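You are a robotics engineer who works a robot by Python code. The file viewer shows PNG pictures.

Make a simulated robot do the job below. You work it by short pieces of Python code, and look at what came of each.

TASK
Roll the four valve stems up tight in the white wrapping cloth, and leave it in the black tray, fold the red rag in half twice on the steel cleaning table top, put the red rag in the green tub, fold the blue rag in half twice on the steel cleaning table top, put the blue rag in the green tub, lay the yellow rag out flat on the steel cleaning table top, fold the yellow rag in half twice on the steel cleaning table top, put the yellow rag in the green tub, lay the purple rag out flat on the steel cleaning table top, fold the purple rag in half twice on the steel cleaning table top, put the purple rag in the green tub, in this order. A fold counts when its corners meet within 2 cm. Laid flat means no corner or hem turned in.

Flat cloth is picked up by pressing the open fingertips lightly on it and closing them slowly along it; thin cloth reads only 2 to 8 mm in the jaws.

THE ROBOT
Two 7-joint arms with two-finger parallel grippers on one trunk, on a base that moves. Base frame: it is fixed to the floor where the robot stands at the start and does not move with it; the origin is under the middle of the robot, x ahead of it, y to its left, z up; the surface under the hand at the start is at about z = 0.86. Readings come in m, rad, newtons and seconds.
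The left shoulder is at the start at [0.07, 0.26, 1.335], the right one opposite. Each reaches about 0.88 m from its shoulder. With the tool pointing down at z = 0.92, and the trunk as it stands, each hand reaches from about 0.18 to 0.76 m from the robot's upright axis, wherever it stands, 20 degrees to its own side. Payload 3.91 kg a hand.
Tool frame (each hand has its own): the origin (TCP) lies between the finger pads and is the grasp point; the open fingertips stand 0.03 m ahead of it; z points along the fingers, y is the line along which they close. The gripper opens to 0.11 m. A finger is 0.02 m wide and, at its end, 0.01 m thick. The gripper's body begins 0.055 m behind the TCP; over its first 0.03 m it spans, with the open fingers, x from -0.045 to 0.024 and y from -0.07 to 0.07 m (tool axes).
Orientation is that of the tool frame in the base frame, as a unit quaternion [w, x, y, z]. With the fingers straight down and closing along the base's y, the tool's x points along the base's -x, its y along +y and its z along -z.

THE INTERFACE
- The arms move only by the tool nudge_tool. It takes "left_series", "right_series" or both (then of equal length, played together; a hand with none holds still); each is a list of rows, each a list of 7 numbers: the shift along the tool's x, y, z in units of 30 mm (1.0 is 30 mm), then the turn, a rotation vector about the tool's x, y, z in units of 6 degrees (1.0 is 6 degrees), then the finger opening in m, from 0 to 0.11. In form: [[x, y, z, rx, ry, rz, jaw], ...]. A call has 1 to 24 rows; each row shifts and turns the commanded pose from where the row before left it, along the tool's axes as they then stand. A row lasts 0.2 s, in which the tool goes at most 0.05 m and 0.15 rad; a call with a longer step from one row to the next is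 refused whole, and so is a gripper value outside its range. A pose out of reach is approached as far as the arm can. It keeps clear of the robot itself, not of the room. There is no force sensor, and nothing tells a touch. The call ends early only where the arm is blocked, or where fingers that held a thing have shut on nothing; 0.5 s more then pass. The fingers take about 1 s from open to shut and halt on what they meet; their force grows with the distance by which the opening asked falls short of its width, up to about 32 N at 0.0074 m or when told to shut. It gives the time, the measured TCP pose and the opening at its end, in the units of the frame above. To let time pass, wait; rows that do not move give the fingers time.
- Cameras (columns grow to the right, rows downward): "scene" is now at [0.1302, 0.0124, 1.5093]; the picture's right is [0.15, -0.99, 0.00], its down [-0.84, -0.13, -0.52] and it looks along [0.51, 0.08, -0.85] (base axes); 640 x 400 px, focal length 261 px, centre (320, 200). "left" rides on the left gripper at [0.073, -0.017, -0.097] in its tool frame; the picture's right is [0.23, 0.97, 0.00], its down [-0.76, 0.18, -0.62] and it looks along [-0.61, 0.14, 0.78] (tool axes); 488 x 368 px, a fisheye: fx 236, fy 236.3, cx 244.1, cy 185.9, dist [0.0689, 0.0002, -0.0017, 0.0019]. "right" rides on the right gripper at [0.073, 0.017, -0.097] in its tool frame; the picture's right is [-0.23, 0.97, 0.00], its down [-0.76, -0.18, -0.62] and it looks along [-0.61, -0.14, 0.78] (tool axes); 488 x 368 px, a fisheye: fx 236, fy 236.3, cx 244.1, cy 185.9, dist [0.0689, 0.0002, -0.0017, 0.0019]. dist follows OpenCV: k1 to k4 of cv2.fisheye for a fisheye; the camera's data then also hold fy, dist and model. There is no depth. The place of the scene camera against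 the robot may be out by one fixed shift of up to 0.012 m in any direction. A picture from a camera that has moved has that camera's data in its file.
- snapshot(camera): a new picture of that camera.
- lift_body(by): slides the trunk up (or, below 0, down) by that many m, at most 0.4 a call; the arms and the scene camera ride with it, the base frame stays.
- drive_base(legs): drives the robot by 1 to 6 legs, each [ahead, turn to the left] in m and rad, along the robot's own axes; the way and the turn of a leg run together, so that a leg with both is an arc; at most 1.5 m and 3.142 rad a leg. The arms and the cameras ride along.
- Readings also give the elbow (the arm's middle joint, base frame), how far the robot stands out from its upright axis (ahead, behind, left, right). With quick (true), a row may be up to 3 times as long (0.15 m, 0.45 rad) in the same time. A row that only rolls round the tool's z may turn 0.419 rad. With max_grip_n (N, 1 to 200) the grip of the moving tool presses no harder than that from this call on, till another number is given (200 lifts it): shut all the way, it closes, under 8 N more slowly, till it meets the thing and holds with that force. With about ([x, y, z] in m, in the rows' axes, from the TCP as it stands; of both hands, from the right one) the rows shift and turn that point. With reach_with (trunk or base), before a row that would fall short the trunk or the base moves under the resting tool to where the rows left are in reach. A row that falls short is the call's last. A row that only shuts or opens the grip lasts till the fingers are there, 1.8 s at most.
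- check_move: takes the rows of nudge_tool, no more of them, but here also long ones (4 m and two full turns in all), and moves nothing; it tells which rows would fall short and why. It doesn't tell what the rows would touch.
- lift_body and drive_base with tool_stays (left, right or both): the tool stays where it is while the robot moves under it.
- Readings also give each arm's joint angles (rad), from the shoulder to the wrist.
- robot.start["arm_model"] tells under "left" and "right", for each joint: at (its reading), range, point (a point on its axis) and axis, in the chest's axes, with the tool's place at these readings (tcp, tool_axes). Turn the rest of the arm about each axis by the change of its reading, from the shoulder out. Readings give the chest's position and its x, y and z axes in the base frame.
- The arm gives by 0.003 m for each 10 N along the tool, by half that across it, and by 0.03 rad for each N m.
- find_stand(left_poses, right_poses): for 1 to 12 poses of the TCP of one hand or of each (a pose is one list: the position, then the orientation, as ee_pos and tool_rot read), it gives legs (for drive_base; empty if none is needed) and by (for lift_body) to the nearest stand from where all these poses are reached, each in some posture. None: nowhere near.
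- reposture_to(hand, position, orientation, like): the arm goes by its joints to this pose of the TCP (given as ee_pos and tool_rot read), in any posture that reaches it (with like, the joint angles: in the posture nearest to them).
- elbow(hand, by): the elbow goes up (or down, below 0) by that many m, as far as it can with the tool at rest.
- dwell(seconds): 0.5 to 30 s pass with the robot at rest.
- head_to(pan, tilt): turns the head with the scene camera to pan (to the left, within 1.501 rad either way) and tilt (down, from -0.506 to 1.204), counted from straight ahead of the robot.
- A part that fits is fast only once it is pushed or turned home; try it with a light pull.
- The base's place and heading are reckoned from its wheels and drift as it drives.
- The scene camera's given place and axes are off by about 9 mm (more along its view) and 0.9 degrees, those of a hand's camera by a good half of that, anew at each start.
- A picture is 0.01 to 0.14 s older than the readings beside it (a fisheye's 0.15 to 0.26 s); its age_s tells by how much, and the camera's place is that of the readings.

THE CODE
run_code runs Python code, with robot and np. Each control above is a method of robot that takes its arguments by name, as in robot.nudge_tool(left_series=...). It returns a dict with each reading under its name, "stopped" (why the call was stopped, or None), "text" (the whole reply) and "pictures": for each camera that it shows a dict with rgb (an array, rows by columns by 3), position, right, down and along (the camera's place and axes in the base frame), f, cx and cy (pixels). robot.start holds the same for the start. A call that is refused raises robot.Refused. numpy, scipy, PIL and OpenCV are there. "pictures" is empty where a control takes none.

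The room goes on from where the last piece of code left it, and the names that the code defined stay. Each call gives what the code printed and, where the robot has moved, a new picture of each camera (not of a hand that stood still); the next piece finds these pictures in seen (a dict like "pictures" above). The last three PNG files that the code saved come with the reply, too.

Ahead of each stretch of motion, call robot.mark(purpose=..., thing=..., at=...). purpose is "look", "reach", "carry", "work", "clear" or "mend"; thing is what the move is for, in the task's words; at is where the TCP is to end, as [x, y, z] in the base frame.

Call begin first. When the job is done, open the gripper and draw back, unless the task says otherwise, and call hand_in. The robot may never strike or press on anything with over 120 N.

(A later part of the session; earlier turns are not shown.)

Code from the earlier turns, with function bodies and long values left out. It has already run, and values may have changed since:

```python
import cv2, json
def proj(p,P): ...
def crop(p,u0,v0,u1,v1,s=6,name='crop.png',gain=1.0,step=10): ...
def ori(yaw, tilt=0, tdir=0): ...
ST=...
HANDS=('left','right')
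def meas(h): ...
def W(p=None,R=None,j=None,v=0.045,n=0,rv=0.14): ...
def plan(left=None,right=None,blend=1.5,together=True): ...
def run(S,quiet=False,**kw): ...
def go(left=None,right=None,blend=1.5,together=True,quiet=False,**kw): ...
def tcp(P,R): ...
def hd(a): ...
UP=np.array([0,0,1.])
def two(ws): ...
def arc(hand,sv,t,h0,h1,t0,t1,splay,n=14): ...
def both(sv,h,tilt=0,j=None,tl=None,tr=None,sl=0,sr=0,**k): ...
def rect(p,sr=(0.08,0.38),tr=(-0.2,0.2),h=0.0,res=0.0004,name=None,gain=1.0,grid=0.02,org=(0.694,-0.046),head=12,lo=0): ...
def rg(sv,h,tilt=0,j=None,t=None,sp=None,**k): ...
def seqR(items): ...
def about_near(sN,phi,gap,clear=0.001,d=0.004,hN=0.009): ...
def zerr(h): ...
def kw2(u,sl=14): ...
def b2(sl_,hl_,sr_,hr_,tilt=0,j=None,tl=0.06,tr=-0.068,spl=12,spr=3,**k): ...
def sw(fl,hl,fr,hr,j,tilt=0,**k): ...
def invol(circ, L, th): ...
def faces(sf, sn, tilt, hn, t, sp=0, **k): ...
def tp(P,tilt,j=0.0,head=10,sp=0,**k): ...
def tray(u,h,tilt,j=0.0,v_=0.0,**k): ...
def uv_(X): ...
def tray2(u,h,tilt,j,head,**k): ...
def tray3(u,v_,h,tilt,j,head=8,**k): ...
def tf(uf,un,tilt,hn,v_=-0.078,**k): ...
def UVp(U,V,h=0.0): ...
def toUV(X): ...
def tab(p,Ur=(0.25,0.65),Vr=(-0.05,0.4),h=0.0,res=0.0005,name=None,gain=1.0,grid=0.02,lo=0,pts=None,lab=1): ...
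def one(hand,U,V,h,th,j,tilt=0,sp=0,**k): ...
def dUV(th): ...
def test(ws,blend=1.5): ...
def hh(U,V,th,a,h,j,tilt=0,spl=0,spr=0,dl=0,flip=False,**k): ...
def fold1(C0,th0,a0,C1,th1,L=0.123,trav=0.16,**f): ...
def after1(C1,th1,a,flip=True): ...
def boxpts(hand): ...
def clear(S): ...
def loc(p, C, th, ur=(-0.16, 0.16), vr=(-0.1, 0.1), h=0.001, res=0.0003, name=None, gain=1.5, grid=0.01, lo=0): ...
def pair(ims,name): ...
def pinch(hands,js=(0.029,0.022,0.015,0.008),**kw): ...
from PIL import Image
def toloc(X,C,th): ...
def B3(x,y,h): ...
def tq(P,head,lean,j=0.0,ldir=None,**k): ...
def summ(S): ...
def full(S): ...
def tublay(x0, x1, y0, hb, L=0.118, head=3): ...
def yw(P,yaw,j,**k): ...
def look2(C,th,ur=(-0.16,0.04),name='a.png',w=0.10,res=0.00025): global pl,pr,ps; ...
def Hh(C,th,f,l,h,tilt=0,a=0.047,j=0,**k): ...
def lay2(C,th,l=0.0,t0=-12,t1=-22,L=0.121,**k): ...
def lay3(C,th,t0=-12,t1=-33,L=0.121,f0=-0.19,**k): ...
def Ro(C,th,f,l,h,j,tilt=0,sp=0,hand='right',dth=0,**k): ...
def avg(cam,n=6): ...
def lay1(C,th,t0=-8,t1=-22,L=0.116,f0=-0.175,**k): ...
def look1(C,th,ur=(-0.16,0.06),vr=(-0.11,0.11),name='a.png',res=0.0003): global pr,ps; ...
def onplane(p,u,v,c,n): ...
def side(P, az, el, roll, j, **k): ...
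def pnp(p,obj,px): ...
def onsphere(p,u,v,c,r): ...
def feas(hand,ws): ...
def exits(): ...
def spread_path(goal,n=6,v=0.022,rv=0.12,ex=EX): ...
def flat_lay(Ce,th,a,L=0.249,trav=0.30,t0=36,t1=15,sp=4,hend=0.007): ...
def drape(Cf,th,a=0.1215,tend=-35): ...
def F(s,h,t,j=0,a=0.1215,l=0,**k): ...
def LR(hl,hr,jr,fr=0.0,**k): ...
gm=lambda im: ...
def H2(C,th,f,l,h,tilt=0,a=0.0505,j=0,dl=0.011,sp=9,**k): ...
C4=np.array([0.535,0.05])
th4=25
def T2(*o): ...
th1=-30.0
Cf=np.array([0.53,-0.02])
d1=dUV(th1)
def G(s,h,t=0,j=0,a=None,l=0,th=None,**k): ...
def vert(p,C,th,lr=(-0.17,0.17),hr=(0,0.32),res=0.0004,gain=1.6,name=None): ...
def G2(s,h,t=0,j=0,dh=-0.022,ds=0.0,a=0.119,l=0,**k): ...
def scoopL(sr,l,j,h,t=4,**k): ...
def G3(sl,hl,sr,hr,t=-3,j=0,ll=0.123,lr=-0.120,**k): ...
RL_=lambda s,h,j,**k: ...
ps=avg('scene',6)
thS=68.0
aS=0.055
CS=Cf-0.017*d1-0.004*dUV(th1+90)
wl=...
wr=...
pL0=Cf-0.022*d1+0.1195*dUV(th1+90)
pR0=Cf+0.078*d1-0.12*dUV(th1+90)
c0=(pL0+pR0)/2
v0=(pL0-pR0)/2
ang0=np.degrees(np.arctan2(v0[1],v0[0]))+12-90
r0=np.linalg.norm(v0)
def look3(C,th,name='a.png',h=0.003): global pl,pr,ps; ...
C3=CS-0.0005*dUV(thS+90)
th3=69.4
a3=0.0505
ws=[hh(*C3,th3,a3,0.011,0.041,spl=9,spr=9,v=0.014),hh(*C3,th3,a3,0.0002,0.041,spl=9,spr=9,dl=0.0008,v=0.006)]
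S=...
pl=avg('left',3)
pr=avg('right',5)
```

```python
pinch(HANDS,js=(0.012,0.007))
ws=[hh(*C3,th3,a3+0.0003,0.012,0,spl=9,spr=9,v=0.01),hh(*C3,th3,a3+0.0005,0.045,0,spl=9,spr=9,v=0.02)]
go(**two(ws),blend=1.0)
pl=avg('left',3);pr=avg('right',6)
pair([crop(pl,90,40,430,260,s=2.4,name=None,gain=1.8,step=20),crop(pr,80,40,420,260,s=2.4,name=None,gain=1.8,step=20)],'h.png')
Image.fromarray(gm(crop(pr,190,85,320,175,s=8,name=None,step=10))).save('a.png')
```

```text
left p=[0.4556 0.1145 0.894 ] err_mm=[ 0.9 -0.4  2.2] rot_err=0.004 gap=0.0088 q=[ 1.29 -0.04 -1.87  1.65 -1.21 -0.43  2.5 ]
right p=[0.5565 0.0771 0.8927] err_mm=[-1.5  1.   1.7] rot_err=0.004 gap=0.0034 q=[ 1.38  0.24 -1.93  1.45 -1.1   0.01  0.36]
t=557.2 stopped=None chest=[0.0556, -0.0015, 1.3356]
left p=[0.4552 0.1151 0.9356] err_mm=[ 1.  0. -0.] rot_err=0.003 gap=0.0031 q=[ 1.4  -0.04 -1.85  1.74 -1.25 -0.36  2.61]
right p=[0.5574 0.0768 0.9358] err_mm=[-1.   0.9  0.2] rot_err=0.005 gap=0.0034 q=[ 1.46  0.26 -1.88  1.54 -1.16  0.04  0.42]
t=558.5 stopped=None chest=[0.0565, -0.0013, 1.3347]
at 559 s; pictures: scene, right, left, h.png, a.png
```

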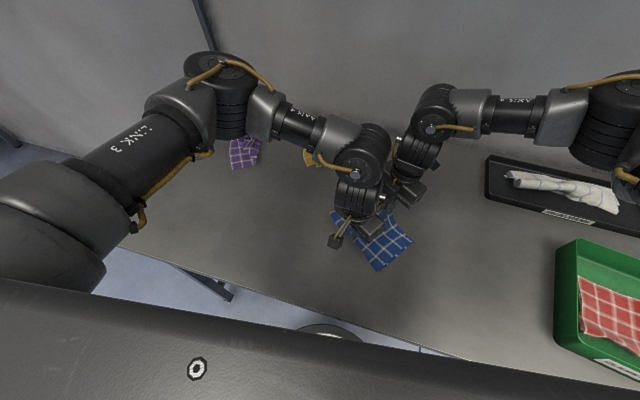

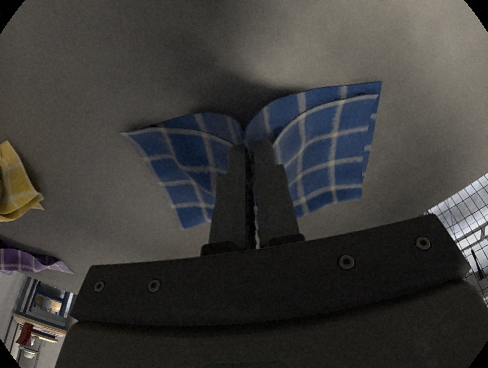

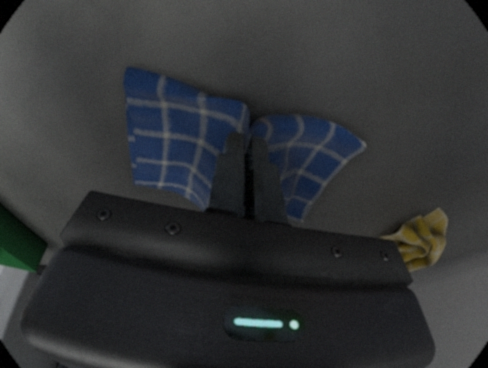

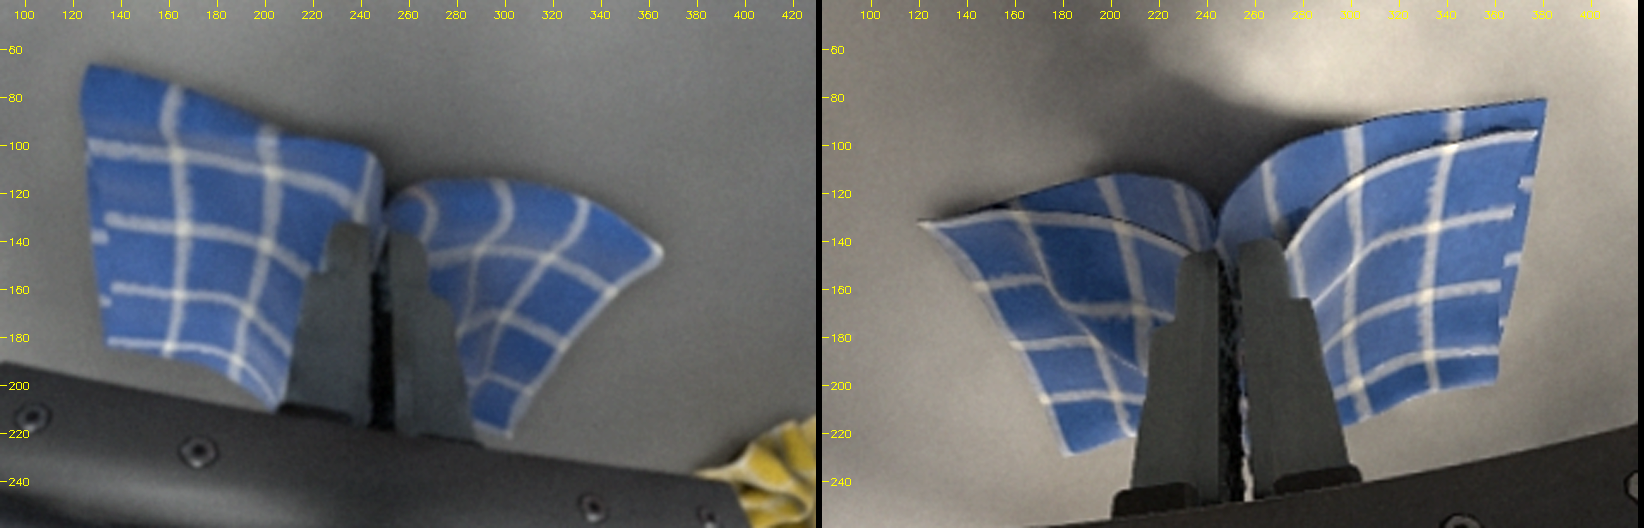

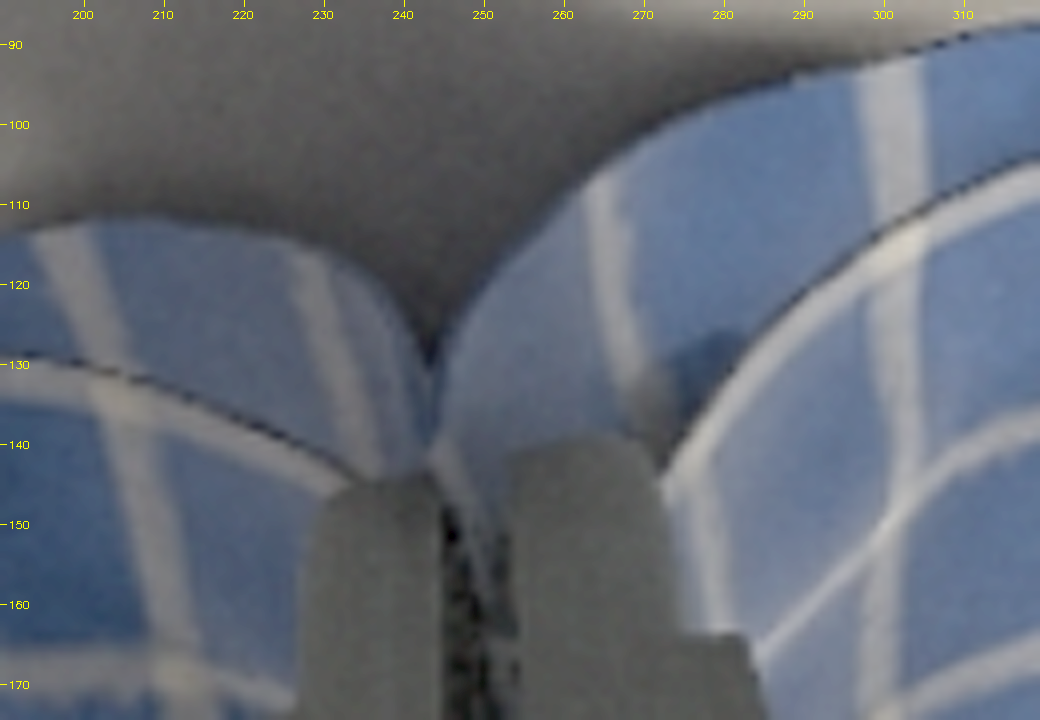

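```python
def H3(C,th,f,l,h,tilt=0,j=0,**k): return H2(C,th,f,l,h,tilt=tilt,a=0.051,j=j,dl=0.0,sp=9,**k)
Cs4=C4-0.185*dUV(th4)
ws=[H3(C3,69,0,0,0.085,v=0.022),H3(C3-[0.012,0],65,0,0,0.125,v=0.022),H3(0.5*(C3+Cs4),45,0,0,0.142,tilt=-4,v=0.025),H3(Cs4,th4,0,0,0.135,tilt=-10,v=0.02)]
S=plan(**two(ws));full(S);print(clear(S).min());run(S)
pl=avg('left',3);pr=avg('right',4);ps=avg('scene',3)
pair([gm(crop(pl,150,20,370,200,s=3.6,name=None,step=20)),gm(crop(pr,140,20,360,200,s=3.6,name=None,step=20))],'h.png')
crop(ps,280,200,440,340,s=6,name='a.png',gain=1.5,step=20);
```

```text
left 14 min [ 1.47 -0.07 -1.94  1.77 -1.16 -0.31  2.2 ] max [ 1.73  0.1  -1.94  2.28 -0.99 -0.09  2.74] step 0.07 err 0.0000
right 14 min [ 1.53  0.22 -2.02  1.57 -1.06 -0.05  0.47] max [ 1.75  0.3  -1.98  2.32 -0.99  0.17  1.95] step 0.18 err 0.0000
every row is in reach
0.038
left p=[0.3269 0.1345 1.0248] err_mm=[ 0.5 -0.1 -0.4] rot_err=0.004 gap=0.0031 q=[ 1.59  0.13 -1.82  2.27 -1.13 -0.09  2.18]
right p=[0.3717 0.0346 1.0254] err_mm=[-1.7  0.9  0.2] rot_err=0.003 gap=0.0031 q=[ 1.59  0.26 -1.82  2.32 -1.17 -0.05  1.96]
t=561.7 stopped=None chest=[0.0562, -0.0014, 1.3341]
at 562 s; pictures: scene, right, left, h.png, a.png
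```

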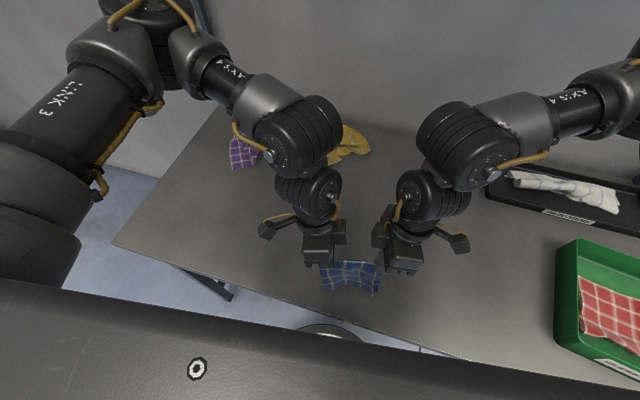

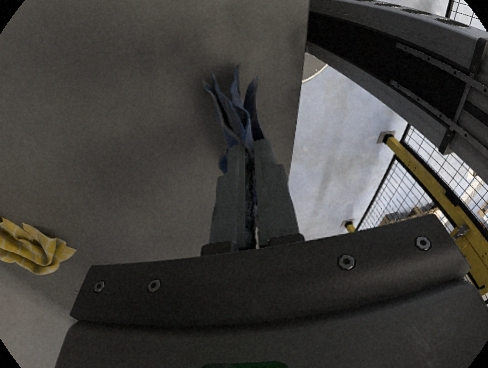

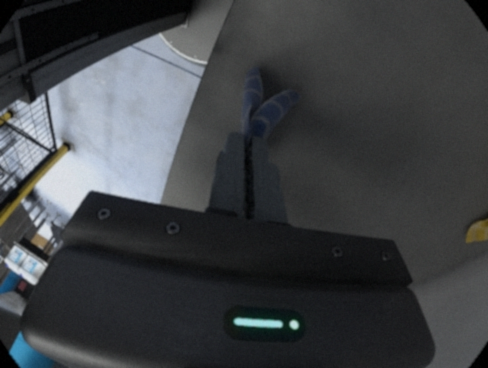

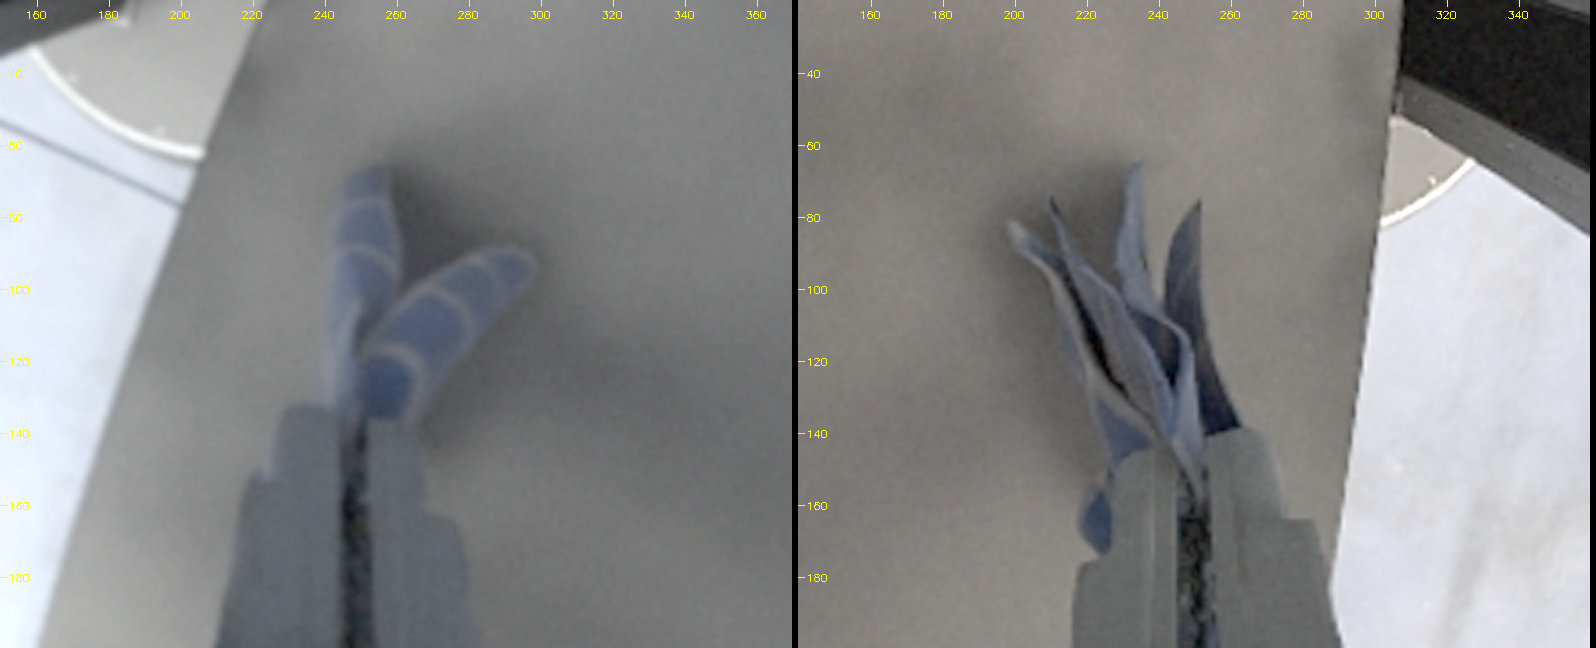

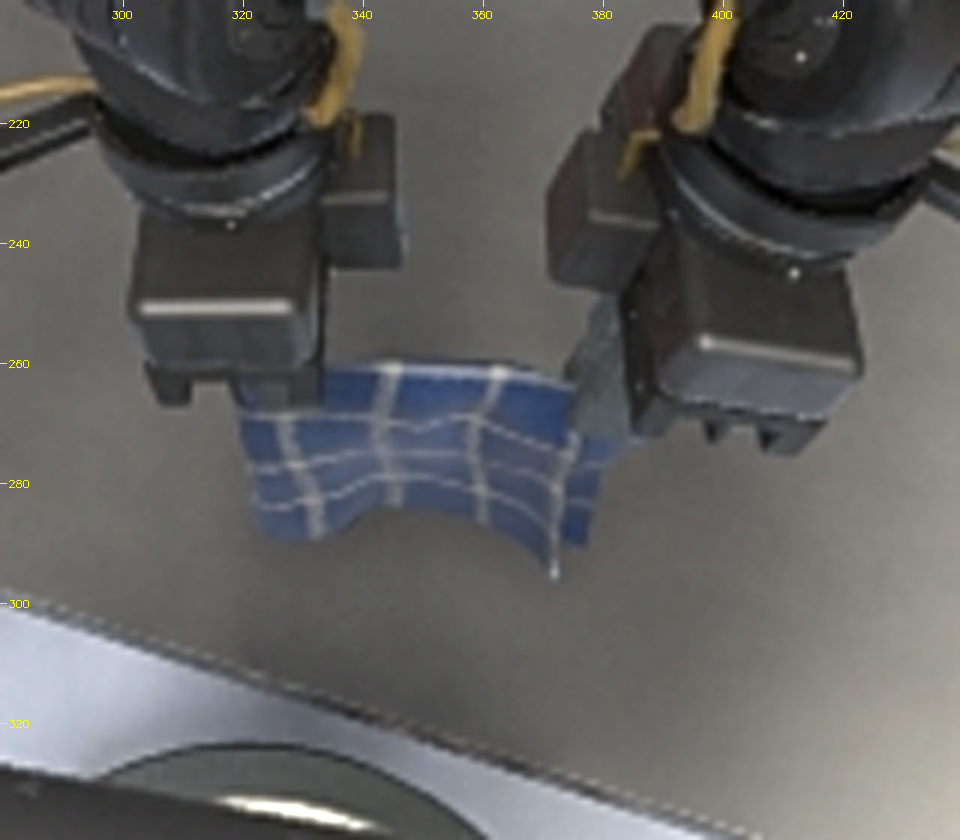

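```python
ws=[H3(C4,th4,-0.178,0,0.127,tilt=-28,v=0.015)]
S=plan(**two(ws),blend=1.0);full(S);print(clear(S).min());run(S)
pl=avg('left',3);pr=avg('right',4)
def sideview(p,C,th,l,fr=(-0.26,-0.08),hr=(-0.01,0.15),res=0.0003,gain=1.0):
    fs=np.arange(fr[0],fr[1],res);hs=np.arange(hr[1],hr[0],-res);Hg,Fg=np.meshgrid(hs,fs,indexing='ij')
    X=UVp(*C)+l*hd(th+90)+Hg[...,None]*UP+Fg[...,None]*hd(th)
    uv=proj(p,X).astype(np.float32);im=gm(cv2.remap(np.ascontiguousarray(p['rgb']),uv[...,0],uv[...,1],cv2.INTER_CUBIC));ov=im.copy()
    for a in np.arange(np.ceil(hr[0]/0.02)*0.02,hr[1],0.02): r=int((hr[1]-a)/res);cv2.line(im,(0,r),(im.shape[1],r),(0,160,160),1);cv2.putText(im,'%d'%round(a*1000),(2,r+4),0,0.4,(255,60,0),1)
    for a in np.arange(np.ceil(fr[0]/0.02)*0.02,fr[1],0.02): r=int((a-fr[0])/res);cv2.line(im,(r,0),(r,im.shape[0]),(0,160,160),1);cv2.putText(im,'%d'%round(a*1000),(r-12,12),0,0.4,(255,60,0),1)
    return cv2.addWeighted(ov,0.5,im,0.5,0)
pair([sideview(pl,C4,th4,0.062),sideview(pr,C4,th4,-0.064)],'a.png')
```

```text
left 4 min [ 1.57  0.13 -1.92  2.03 -0.99 -0.03  1.93] max [ 1.66  0.21 -1.9   2.24 -0.97  0.27  2.14] step 0.12 err 0.0000
right 4 min [ 1.62  0.25 -1.96  2.03 -1.01  0.02  1.72] max [ 1.68  0.27 -1.95  2.27 -1.    0.34  1.91] step 0.13 err 0.0000
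every row is in reach
0.04
left p=[0.3418 0.1418 1.014 ] err_mm=[ 1.1  0.5 -0.2] rot_err=0.005 gap=0.0031 q=[ 1.52  0.23 -1.82  2.02 -1.05  0.26  1.91]
right p=[0.3865 0.0412 1.015 ] err_mm=[-1.2  0.9  0.8] rot_err=0.006 gap=0.0031 q=[ 1.52  0.29 -1.82  2.02 -1.15  0.32  1.7 ]
t=564.1 stopped=None chest=[0.0562, -0.0014, 1.3354]
at 564 s; pictures: scene, right, left, a.png
```

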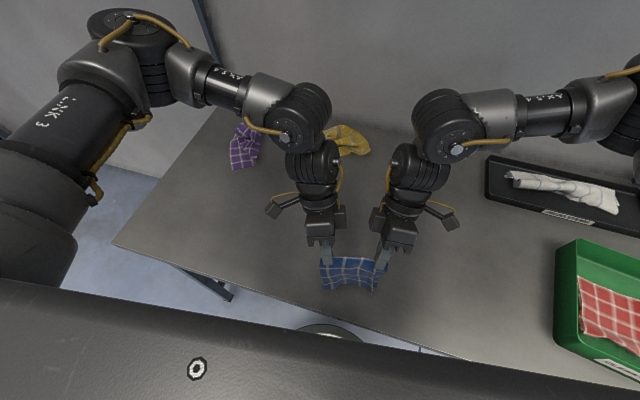

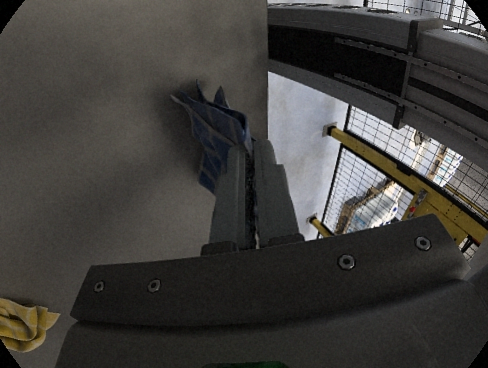

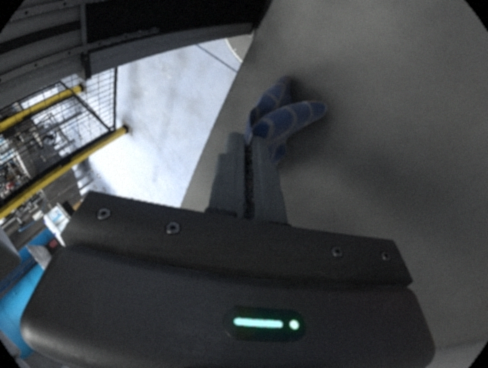

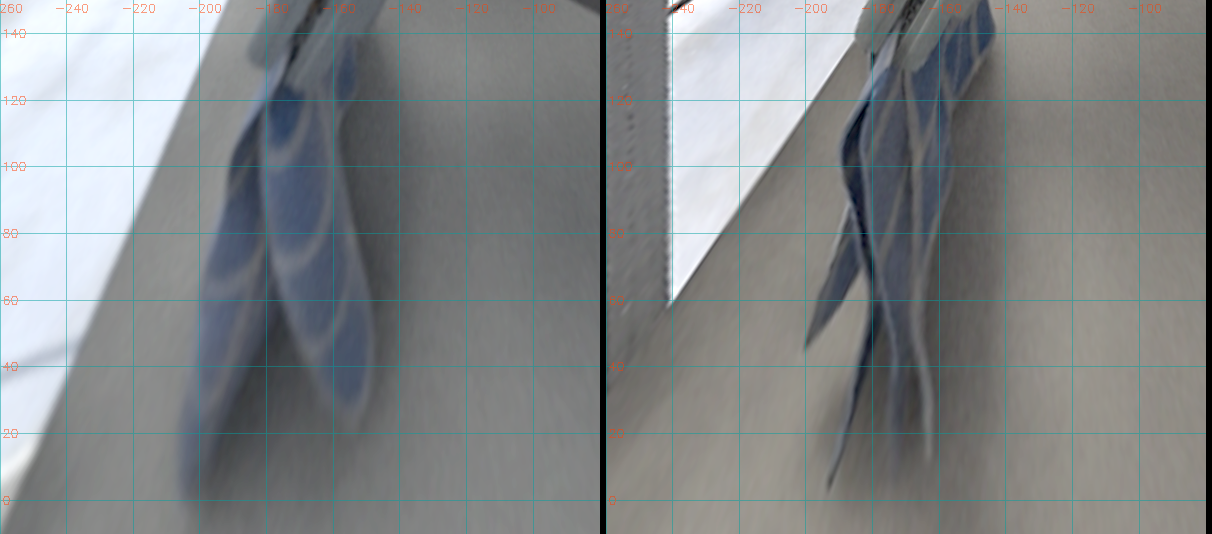

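```python
ws=[H3(C4,th4,-0.145,0,0.109,tilt=-29,v=0.015),H3(C4,th4,-0.108,0,0.090,tilt=-30,v=0.018),H3(C4,th4,-0.062,0,0.054,tilt=-31,v=0.02),H3(C4,th4,-0.027,0,0.026,tilt=-31,v=0.016),H3(C4,th4,0.008,0,0.014,tilt=-31,v=0.012)]
S=plan(**two(ws),blend=1.3);full(S);run(S)
look2(C4,th4,ur=(-0.15,0.03),w=0.09,res=0.00022)
pair([gm(crop(pl,100,60,320,260,s=3.6,name=None,step=20)),gm(crop(pr,190,60,410,260,s=3.6,name=None,step=20))],'h.png')
```

```text
left 16 min [ 1.43 -0.07 -2.27  0.92 -1.02  0.28  1.23] max [ 1.56  0.22 -1.89  2.01 -0.96  0.84  1.91] step 0.09 err 0.0000
right 16 min [ 1.45 -0.15 -2.47  0.84 -1.04  0.35  1.09] max [ 1.6   0.27 -1.95  2.01 -0.89  0.99  1.7 ] step 0.10 err 0.0000
every row is in reach
left p=[0.5117 0.22   0.9007] err_mm=[ 1.2 -0.4  0.3] rot_err=0.004 gap=0.0031 q=[ 1.41 -0.07 -2.23  0.88 -1.03  0.82  1.17]
right p=[0.5566 0.1207 0.901 ] err_mm=[-0.9  1.2  0.6] rot_err=0.002 gap=0.0031 q=[ 1.4  -0.17 -2.37  0.72 -1.12  0.96  0.92]
t=568.7 stopped=None chest=[0.0562, -0.0014, 1.3356]
at 569 s; pictures: scene, right, left, a.png, h.png
```

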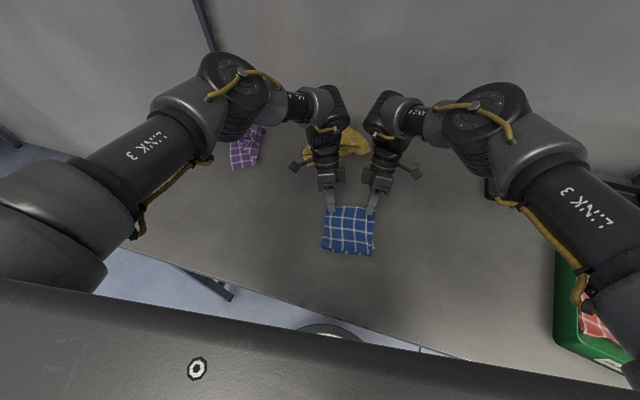

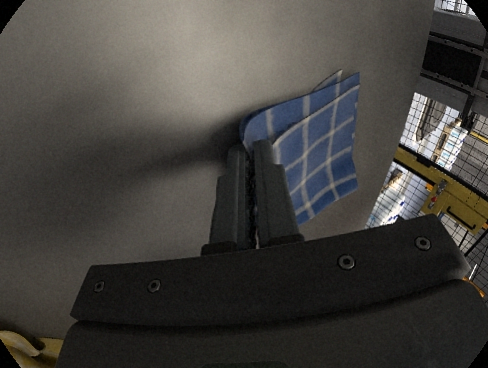

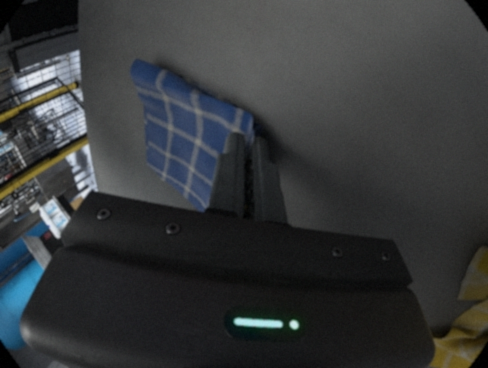

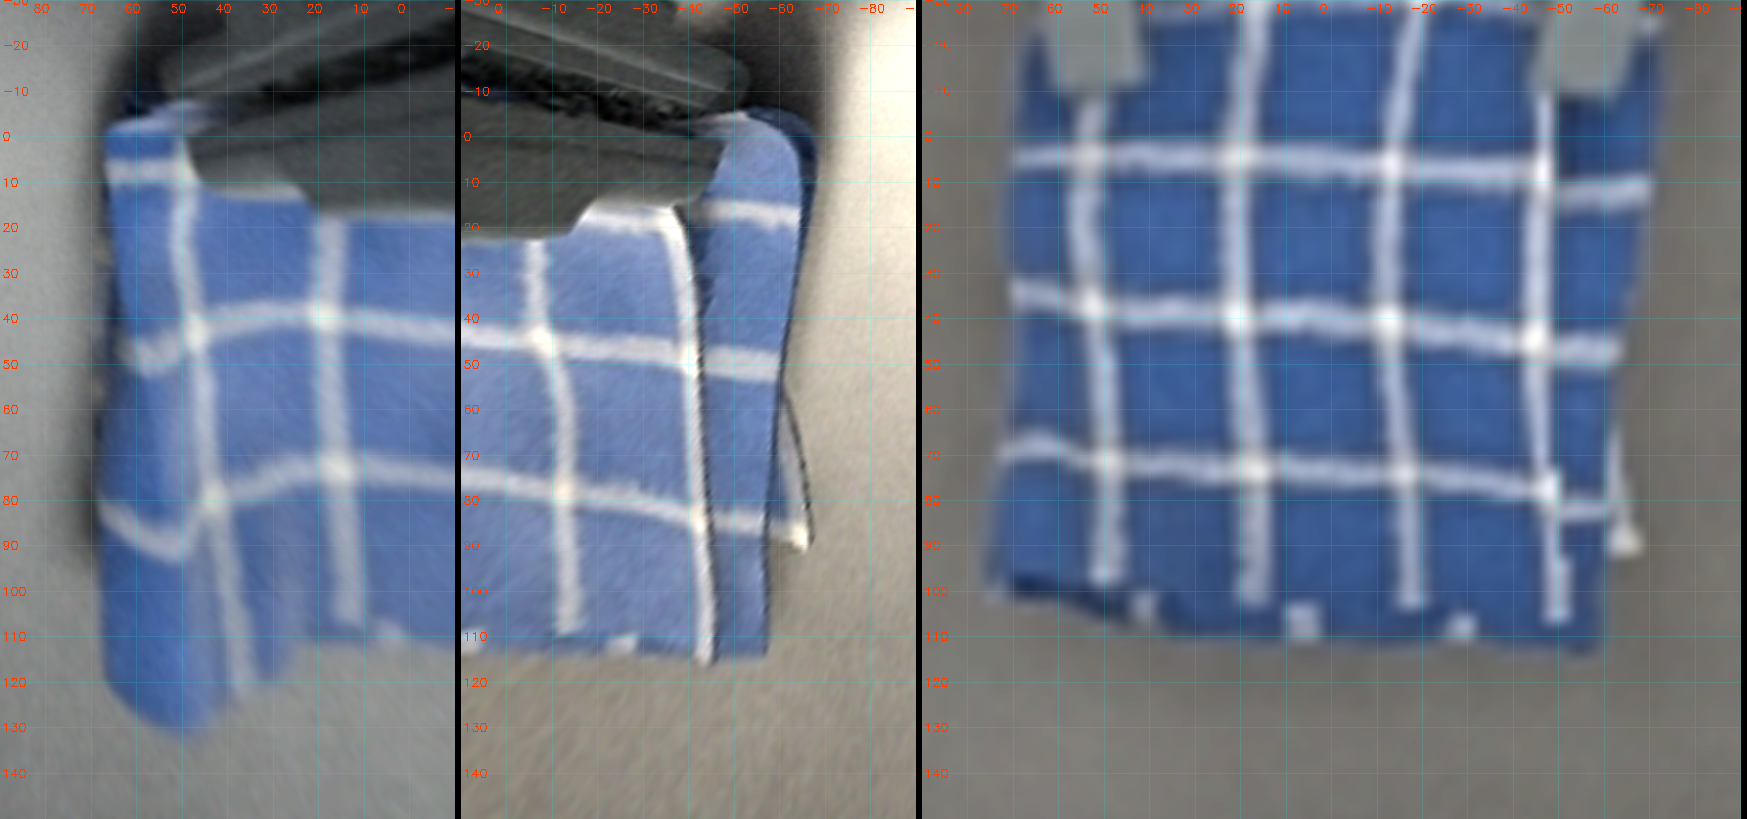

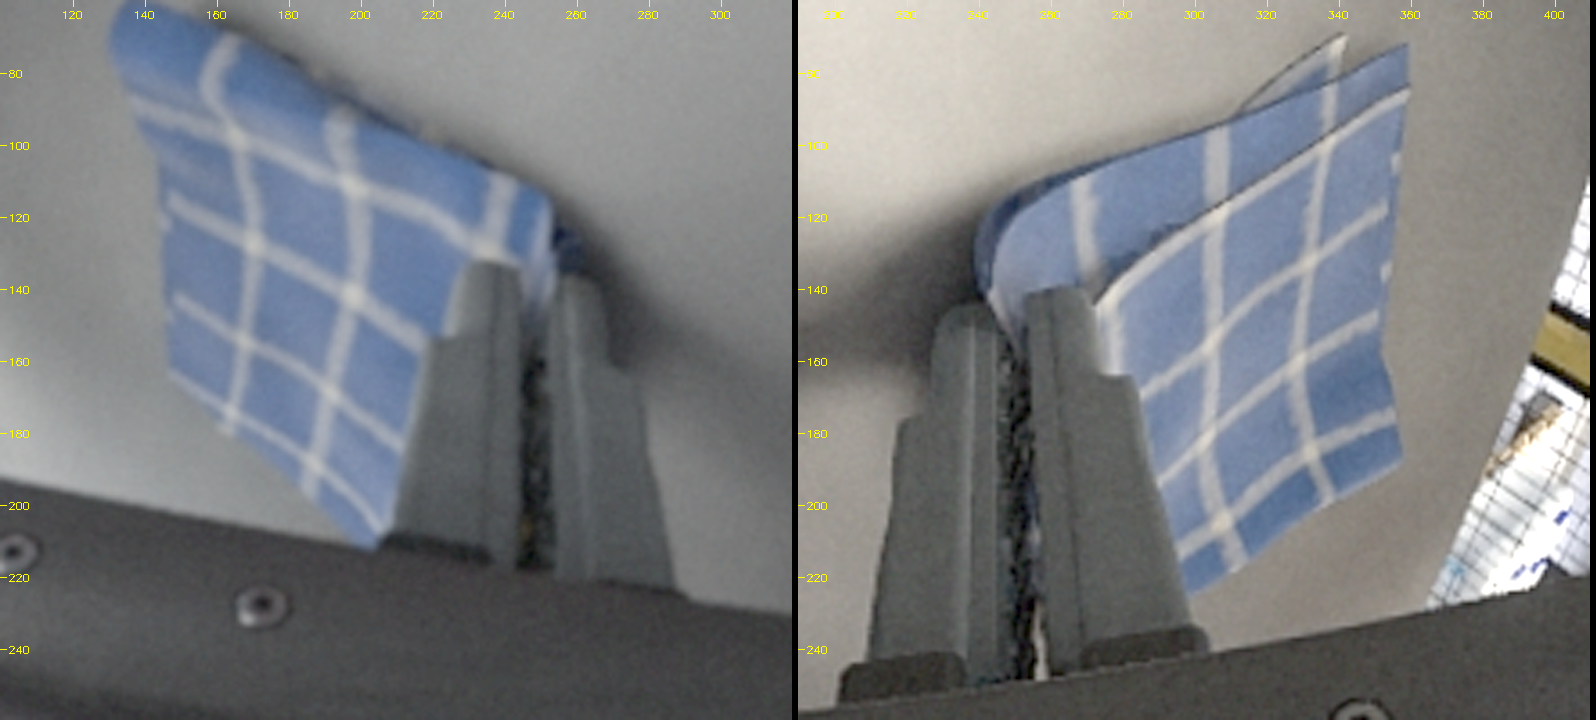

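```python
RR=lambda f,h,j,t,l=-0.051,sp=9,**k:Ro(C4,th4,f,l,h,j,tilt=t,sp=sp,**k)
right=[RR(0.012,0.016,0.014,-24,n=2),RR(0.022,0.017,0.026,-12,sp=8,n=2),RR(0.033,0.013,0.026,-4,l=-0.053,sp=7,v=0.008),RR(0.039,0.0055,0.026,0,l=-0.054,sp=6,v=0.006),RR(0.039,0.0055,0.026,0,l=-0.054,sp=6,n=1),RR(0.035,0.035,0.03,0,l=-0.054,sp=6,v=0.02)]
S=plan(right=right,blend=1.0);full(S);print(clear(S).min());run(S)
look2(C4,th4,ur=(-0.15,0.04),w=0.09,res=0.00022)
pr=avg('right',6)
pair([gm(crop(pl,100,60,320,260,s=3.6,name=None,step=20)),gm(crop(pr,220,50,440,250,s=3.6,name=None,step=20))],'h.png')
```

```text
right 10 min [ 1.39 -0.12 -2.39  0.86 -1.07 -0.05  1.07] max [ 1.47  0.16 -1.93  1.44 -0.96  0.91  1.22] step 0.19 err 0.0000
every row is in reach
0.038
right p=[0.5675 0.1242 0.9261] err_mm=[-1.3  1.1  0.3] rot_err=0.006 gap=0.0292 q=[ 1.49  0.14 -2.    1.46 -1.02  0.    1.25]
t=571.2 stopped=None chest=[0.0563, -0.0011, 1.3355]
at 571 s; pictures: scene, right, a.png, h.png
```

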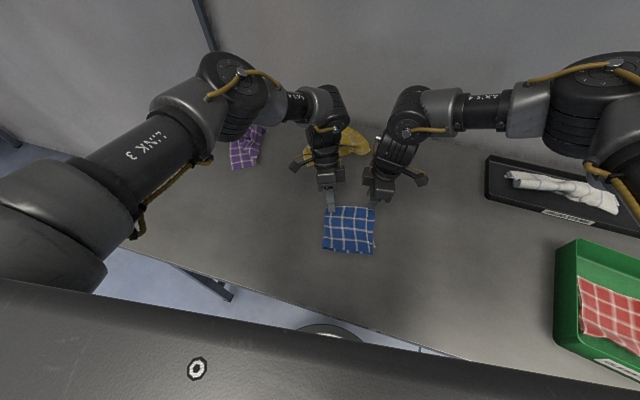

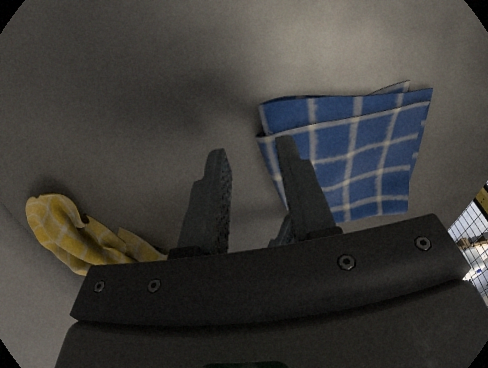

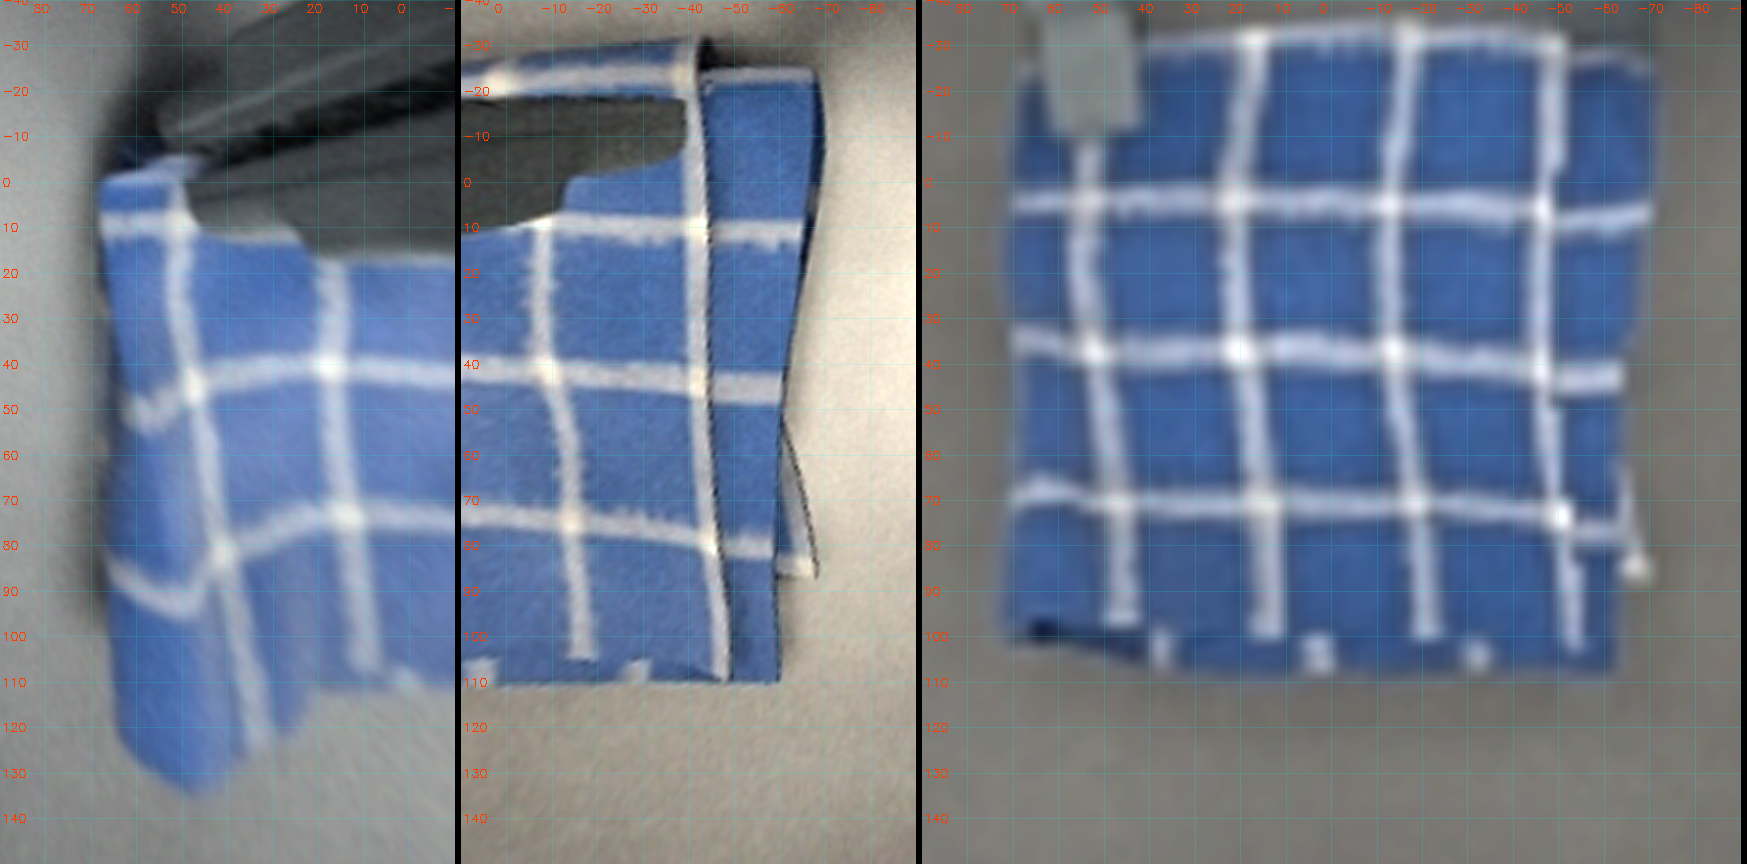

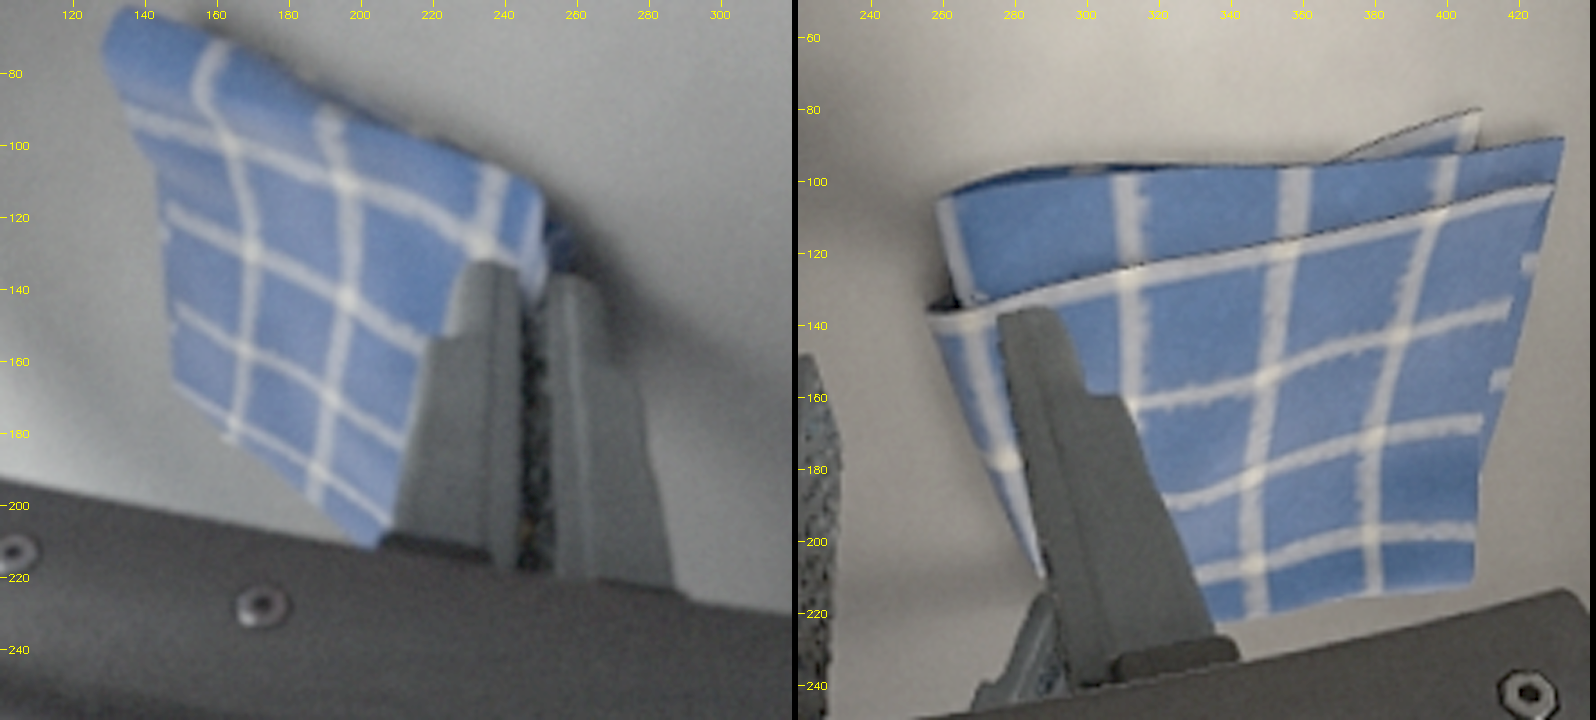

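```python
RS=lambda h,j,f=-0.0345,l=-0.0698,**k:Ro(C4,th4,f,l,h,j,tilt=0.5,sp=-4,dth=3.7,**k)
right=[RR(0.0,0.032,0.06,0,l=-0.066,sp=0,v=0.02),RS(0.012,0.075,v=0.015,n=2)]
S=plan(right=right,blend=1.0);full(S);print(clear(S).min());run(S)
pr=avg('right',6)
im=loc(pr,C4,th4,ur=(-0.125,0.04),vr=(-0.095,-0.02),res=0.00016,gain=1.9,h=0.001)
p,R=meas('right');g=ST['rd']['right_finger_gap']
for sg in(1,-1):
    c=[toloc(p+R@np.array([x,sg*y,0.03]),C4,th4) for x,y in((-.01,g/2),(.01,g/2),(.01,g/2+.01),(-.01,g/2+.01))];print(np.round(c,4))
    cv2.polylines(im,[np.array([((-0.02-q[1])/0.00016,(0.04-q[0])/0.00016) for q in c],np.int32)],True,(255,0,255),1)
Image.fromarray(im).save('a.png')
```

```text
right 6 min [ 1.48  0.08 -2.08  1.48 -1.13 -0.16  1.26] max [ 1.5   0.15 -1.98  1.66 -1.07 -0.03  1.44] step 0.07 err 0.0000
every row is in reach
0.034
right p=[0.5091 0.0852 0.9031] err_mm=[-0.8  1.2  0.2] rot_err=0.003 gap=0.0755 q=[ 1.48  0.08 -2.08  1.66 -1.13 -0.16  1.44]
t=573.1 stopped=None chest=[0.0562, -0.0013, 1.3363]
[[-0.0731 -0.0607  0.0112]
 [-0.0718 -0.0807  0.0126]
 [-0.0818 -0.0813  0.0125]
 [-0.0831 -0.0614  0.0111]]
[[ 0.0023 -0.056   0.0118]
 [ 0.0035 -0.0759  0.0131]
 [ 0.0135 -0.0753  0.0132]
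 [ 0.0123 -0.0553  0.0119]]
at 573 s; pictures: scene, right, a.png
```

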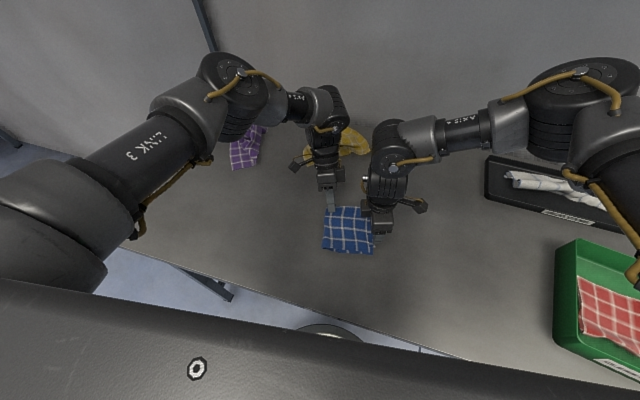

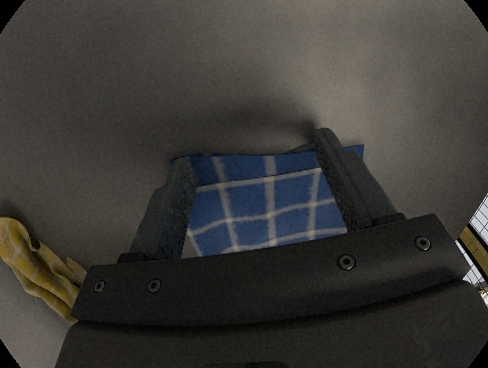

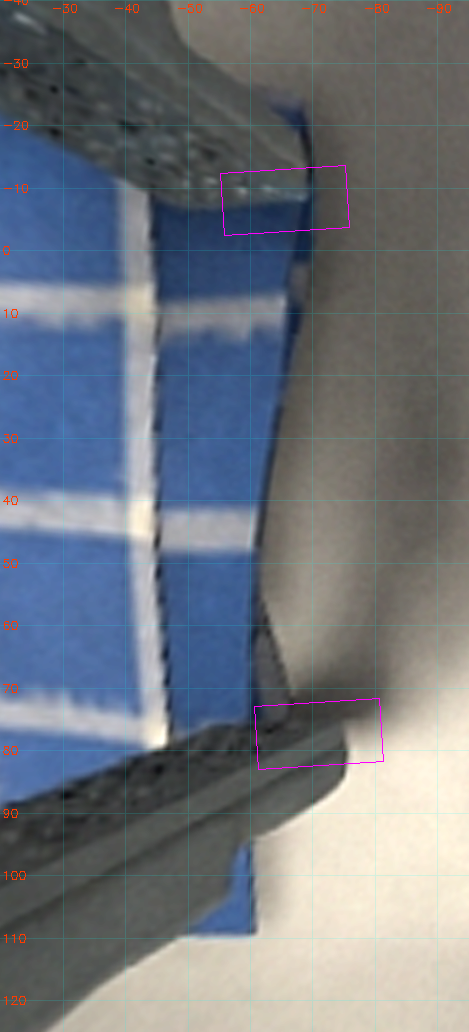

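```python
S=plan(right=[RS(0.004,0.075,l=-0.0712,v=0.008),RS(-0.0005,0.075,l=-0.0712,v=0.005)],blend=1.0);run(S)
S={'right':[(w['p']+UP*0.0002*(-1)**i,w['R'],w['j']) for i,w in enumerate([RS(-0.0005,0.075+0.0038*k,l=-0.0712) for k in (1,2,3,4)])]}
run(S)
pr=avg('right',6);ps=avg('scene',4)
pair([loc(pr,C4,th4,ur=(-0.125,0.05),vr=(-0.095,-0.0),res=0.00018,gain=1.9,h=0.001),loc(ps,C4,th4,ur=(-0.125,0.05),vr=(-0.095,0.085),res=0.00018,gain=1.7,h=0.003)],'a.png')
```

```text
right p=[0.5099 0.0842 0.8926] err_mm=[-0.6  1.5  2.2] rot_err=0.005 gap=0.0745 q=[ 1.45  0.08 -2.09  1.64 -1.12 -0.17  1.41]
t=574.5 stopped=None chest=[0.0558, -0.0013, 1.3363]
right p=[0.5093 0.0843 0.8925] err_mm=[-1.2  1.6  2.3] rot_err=0.007 gap=0.0898 q=[ 1.45  0.08 -2.09  1.64 -1.12 -0.17  1.42]
t=575.4 stopped=None chest=[0.0556, -0.0014, 1.3363]
at 575 s; pictures: scene, right, a.png
```

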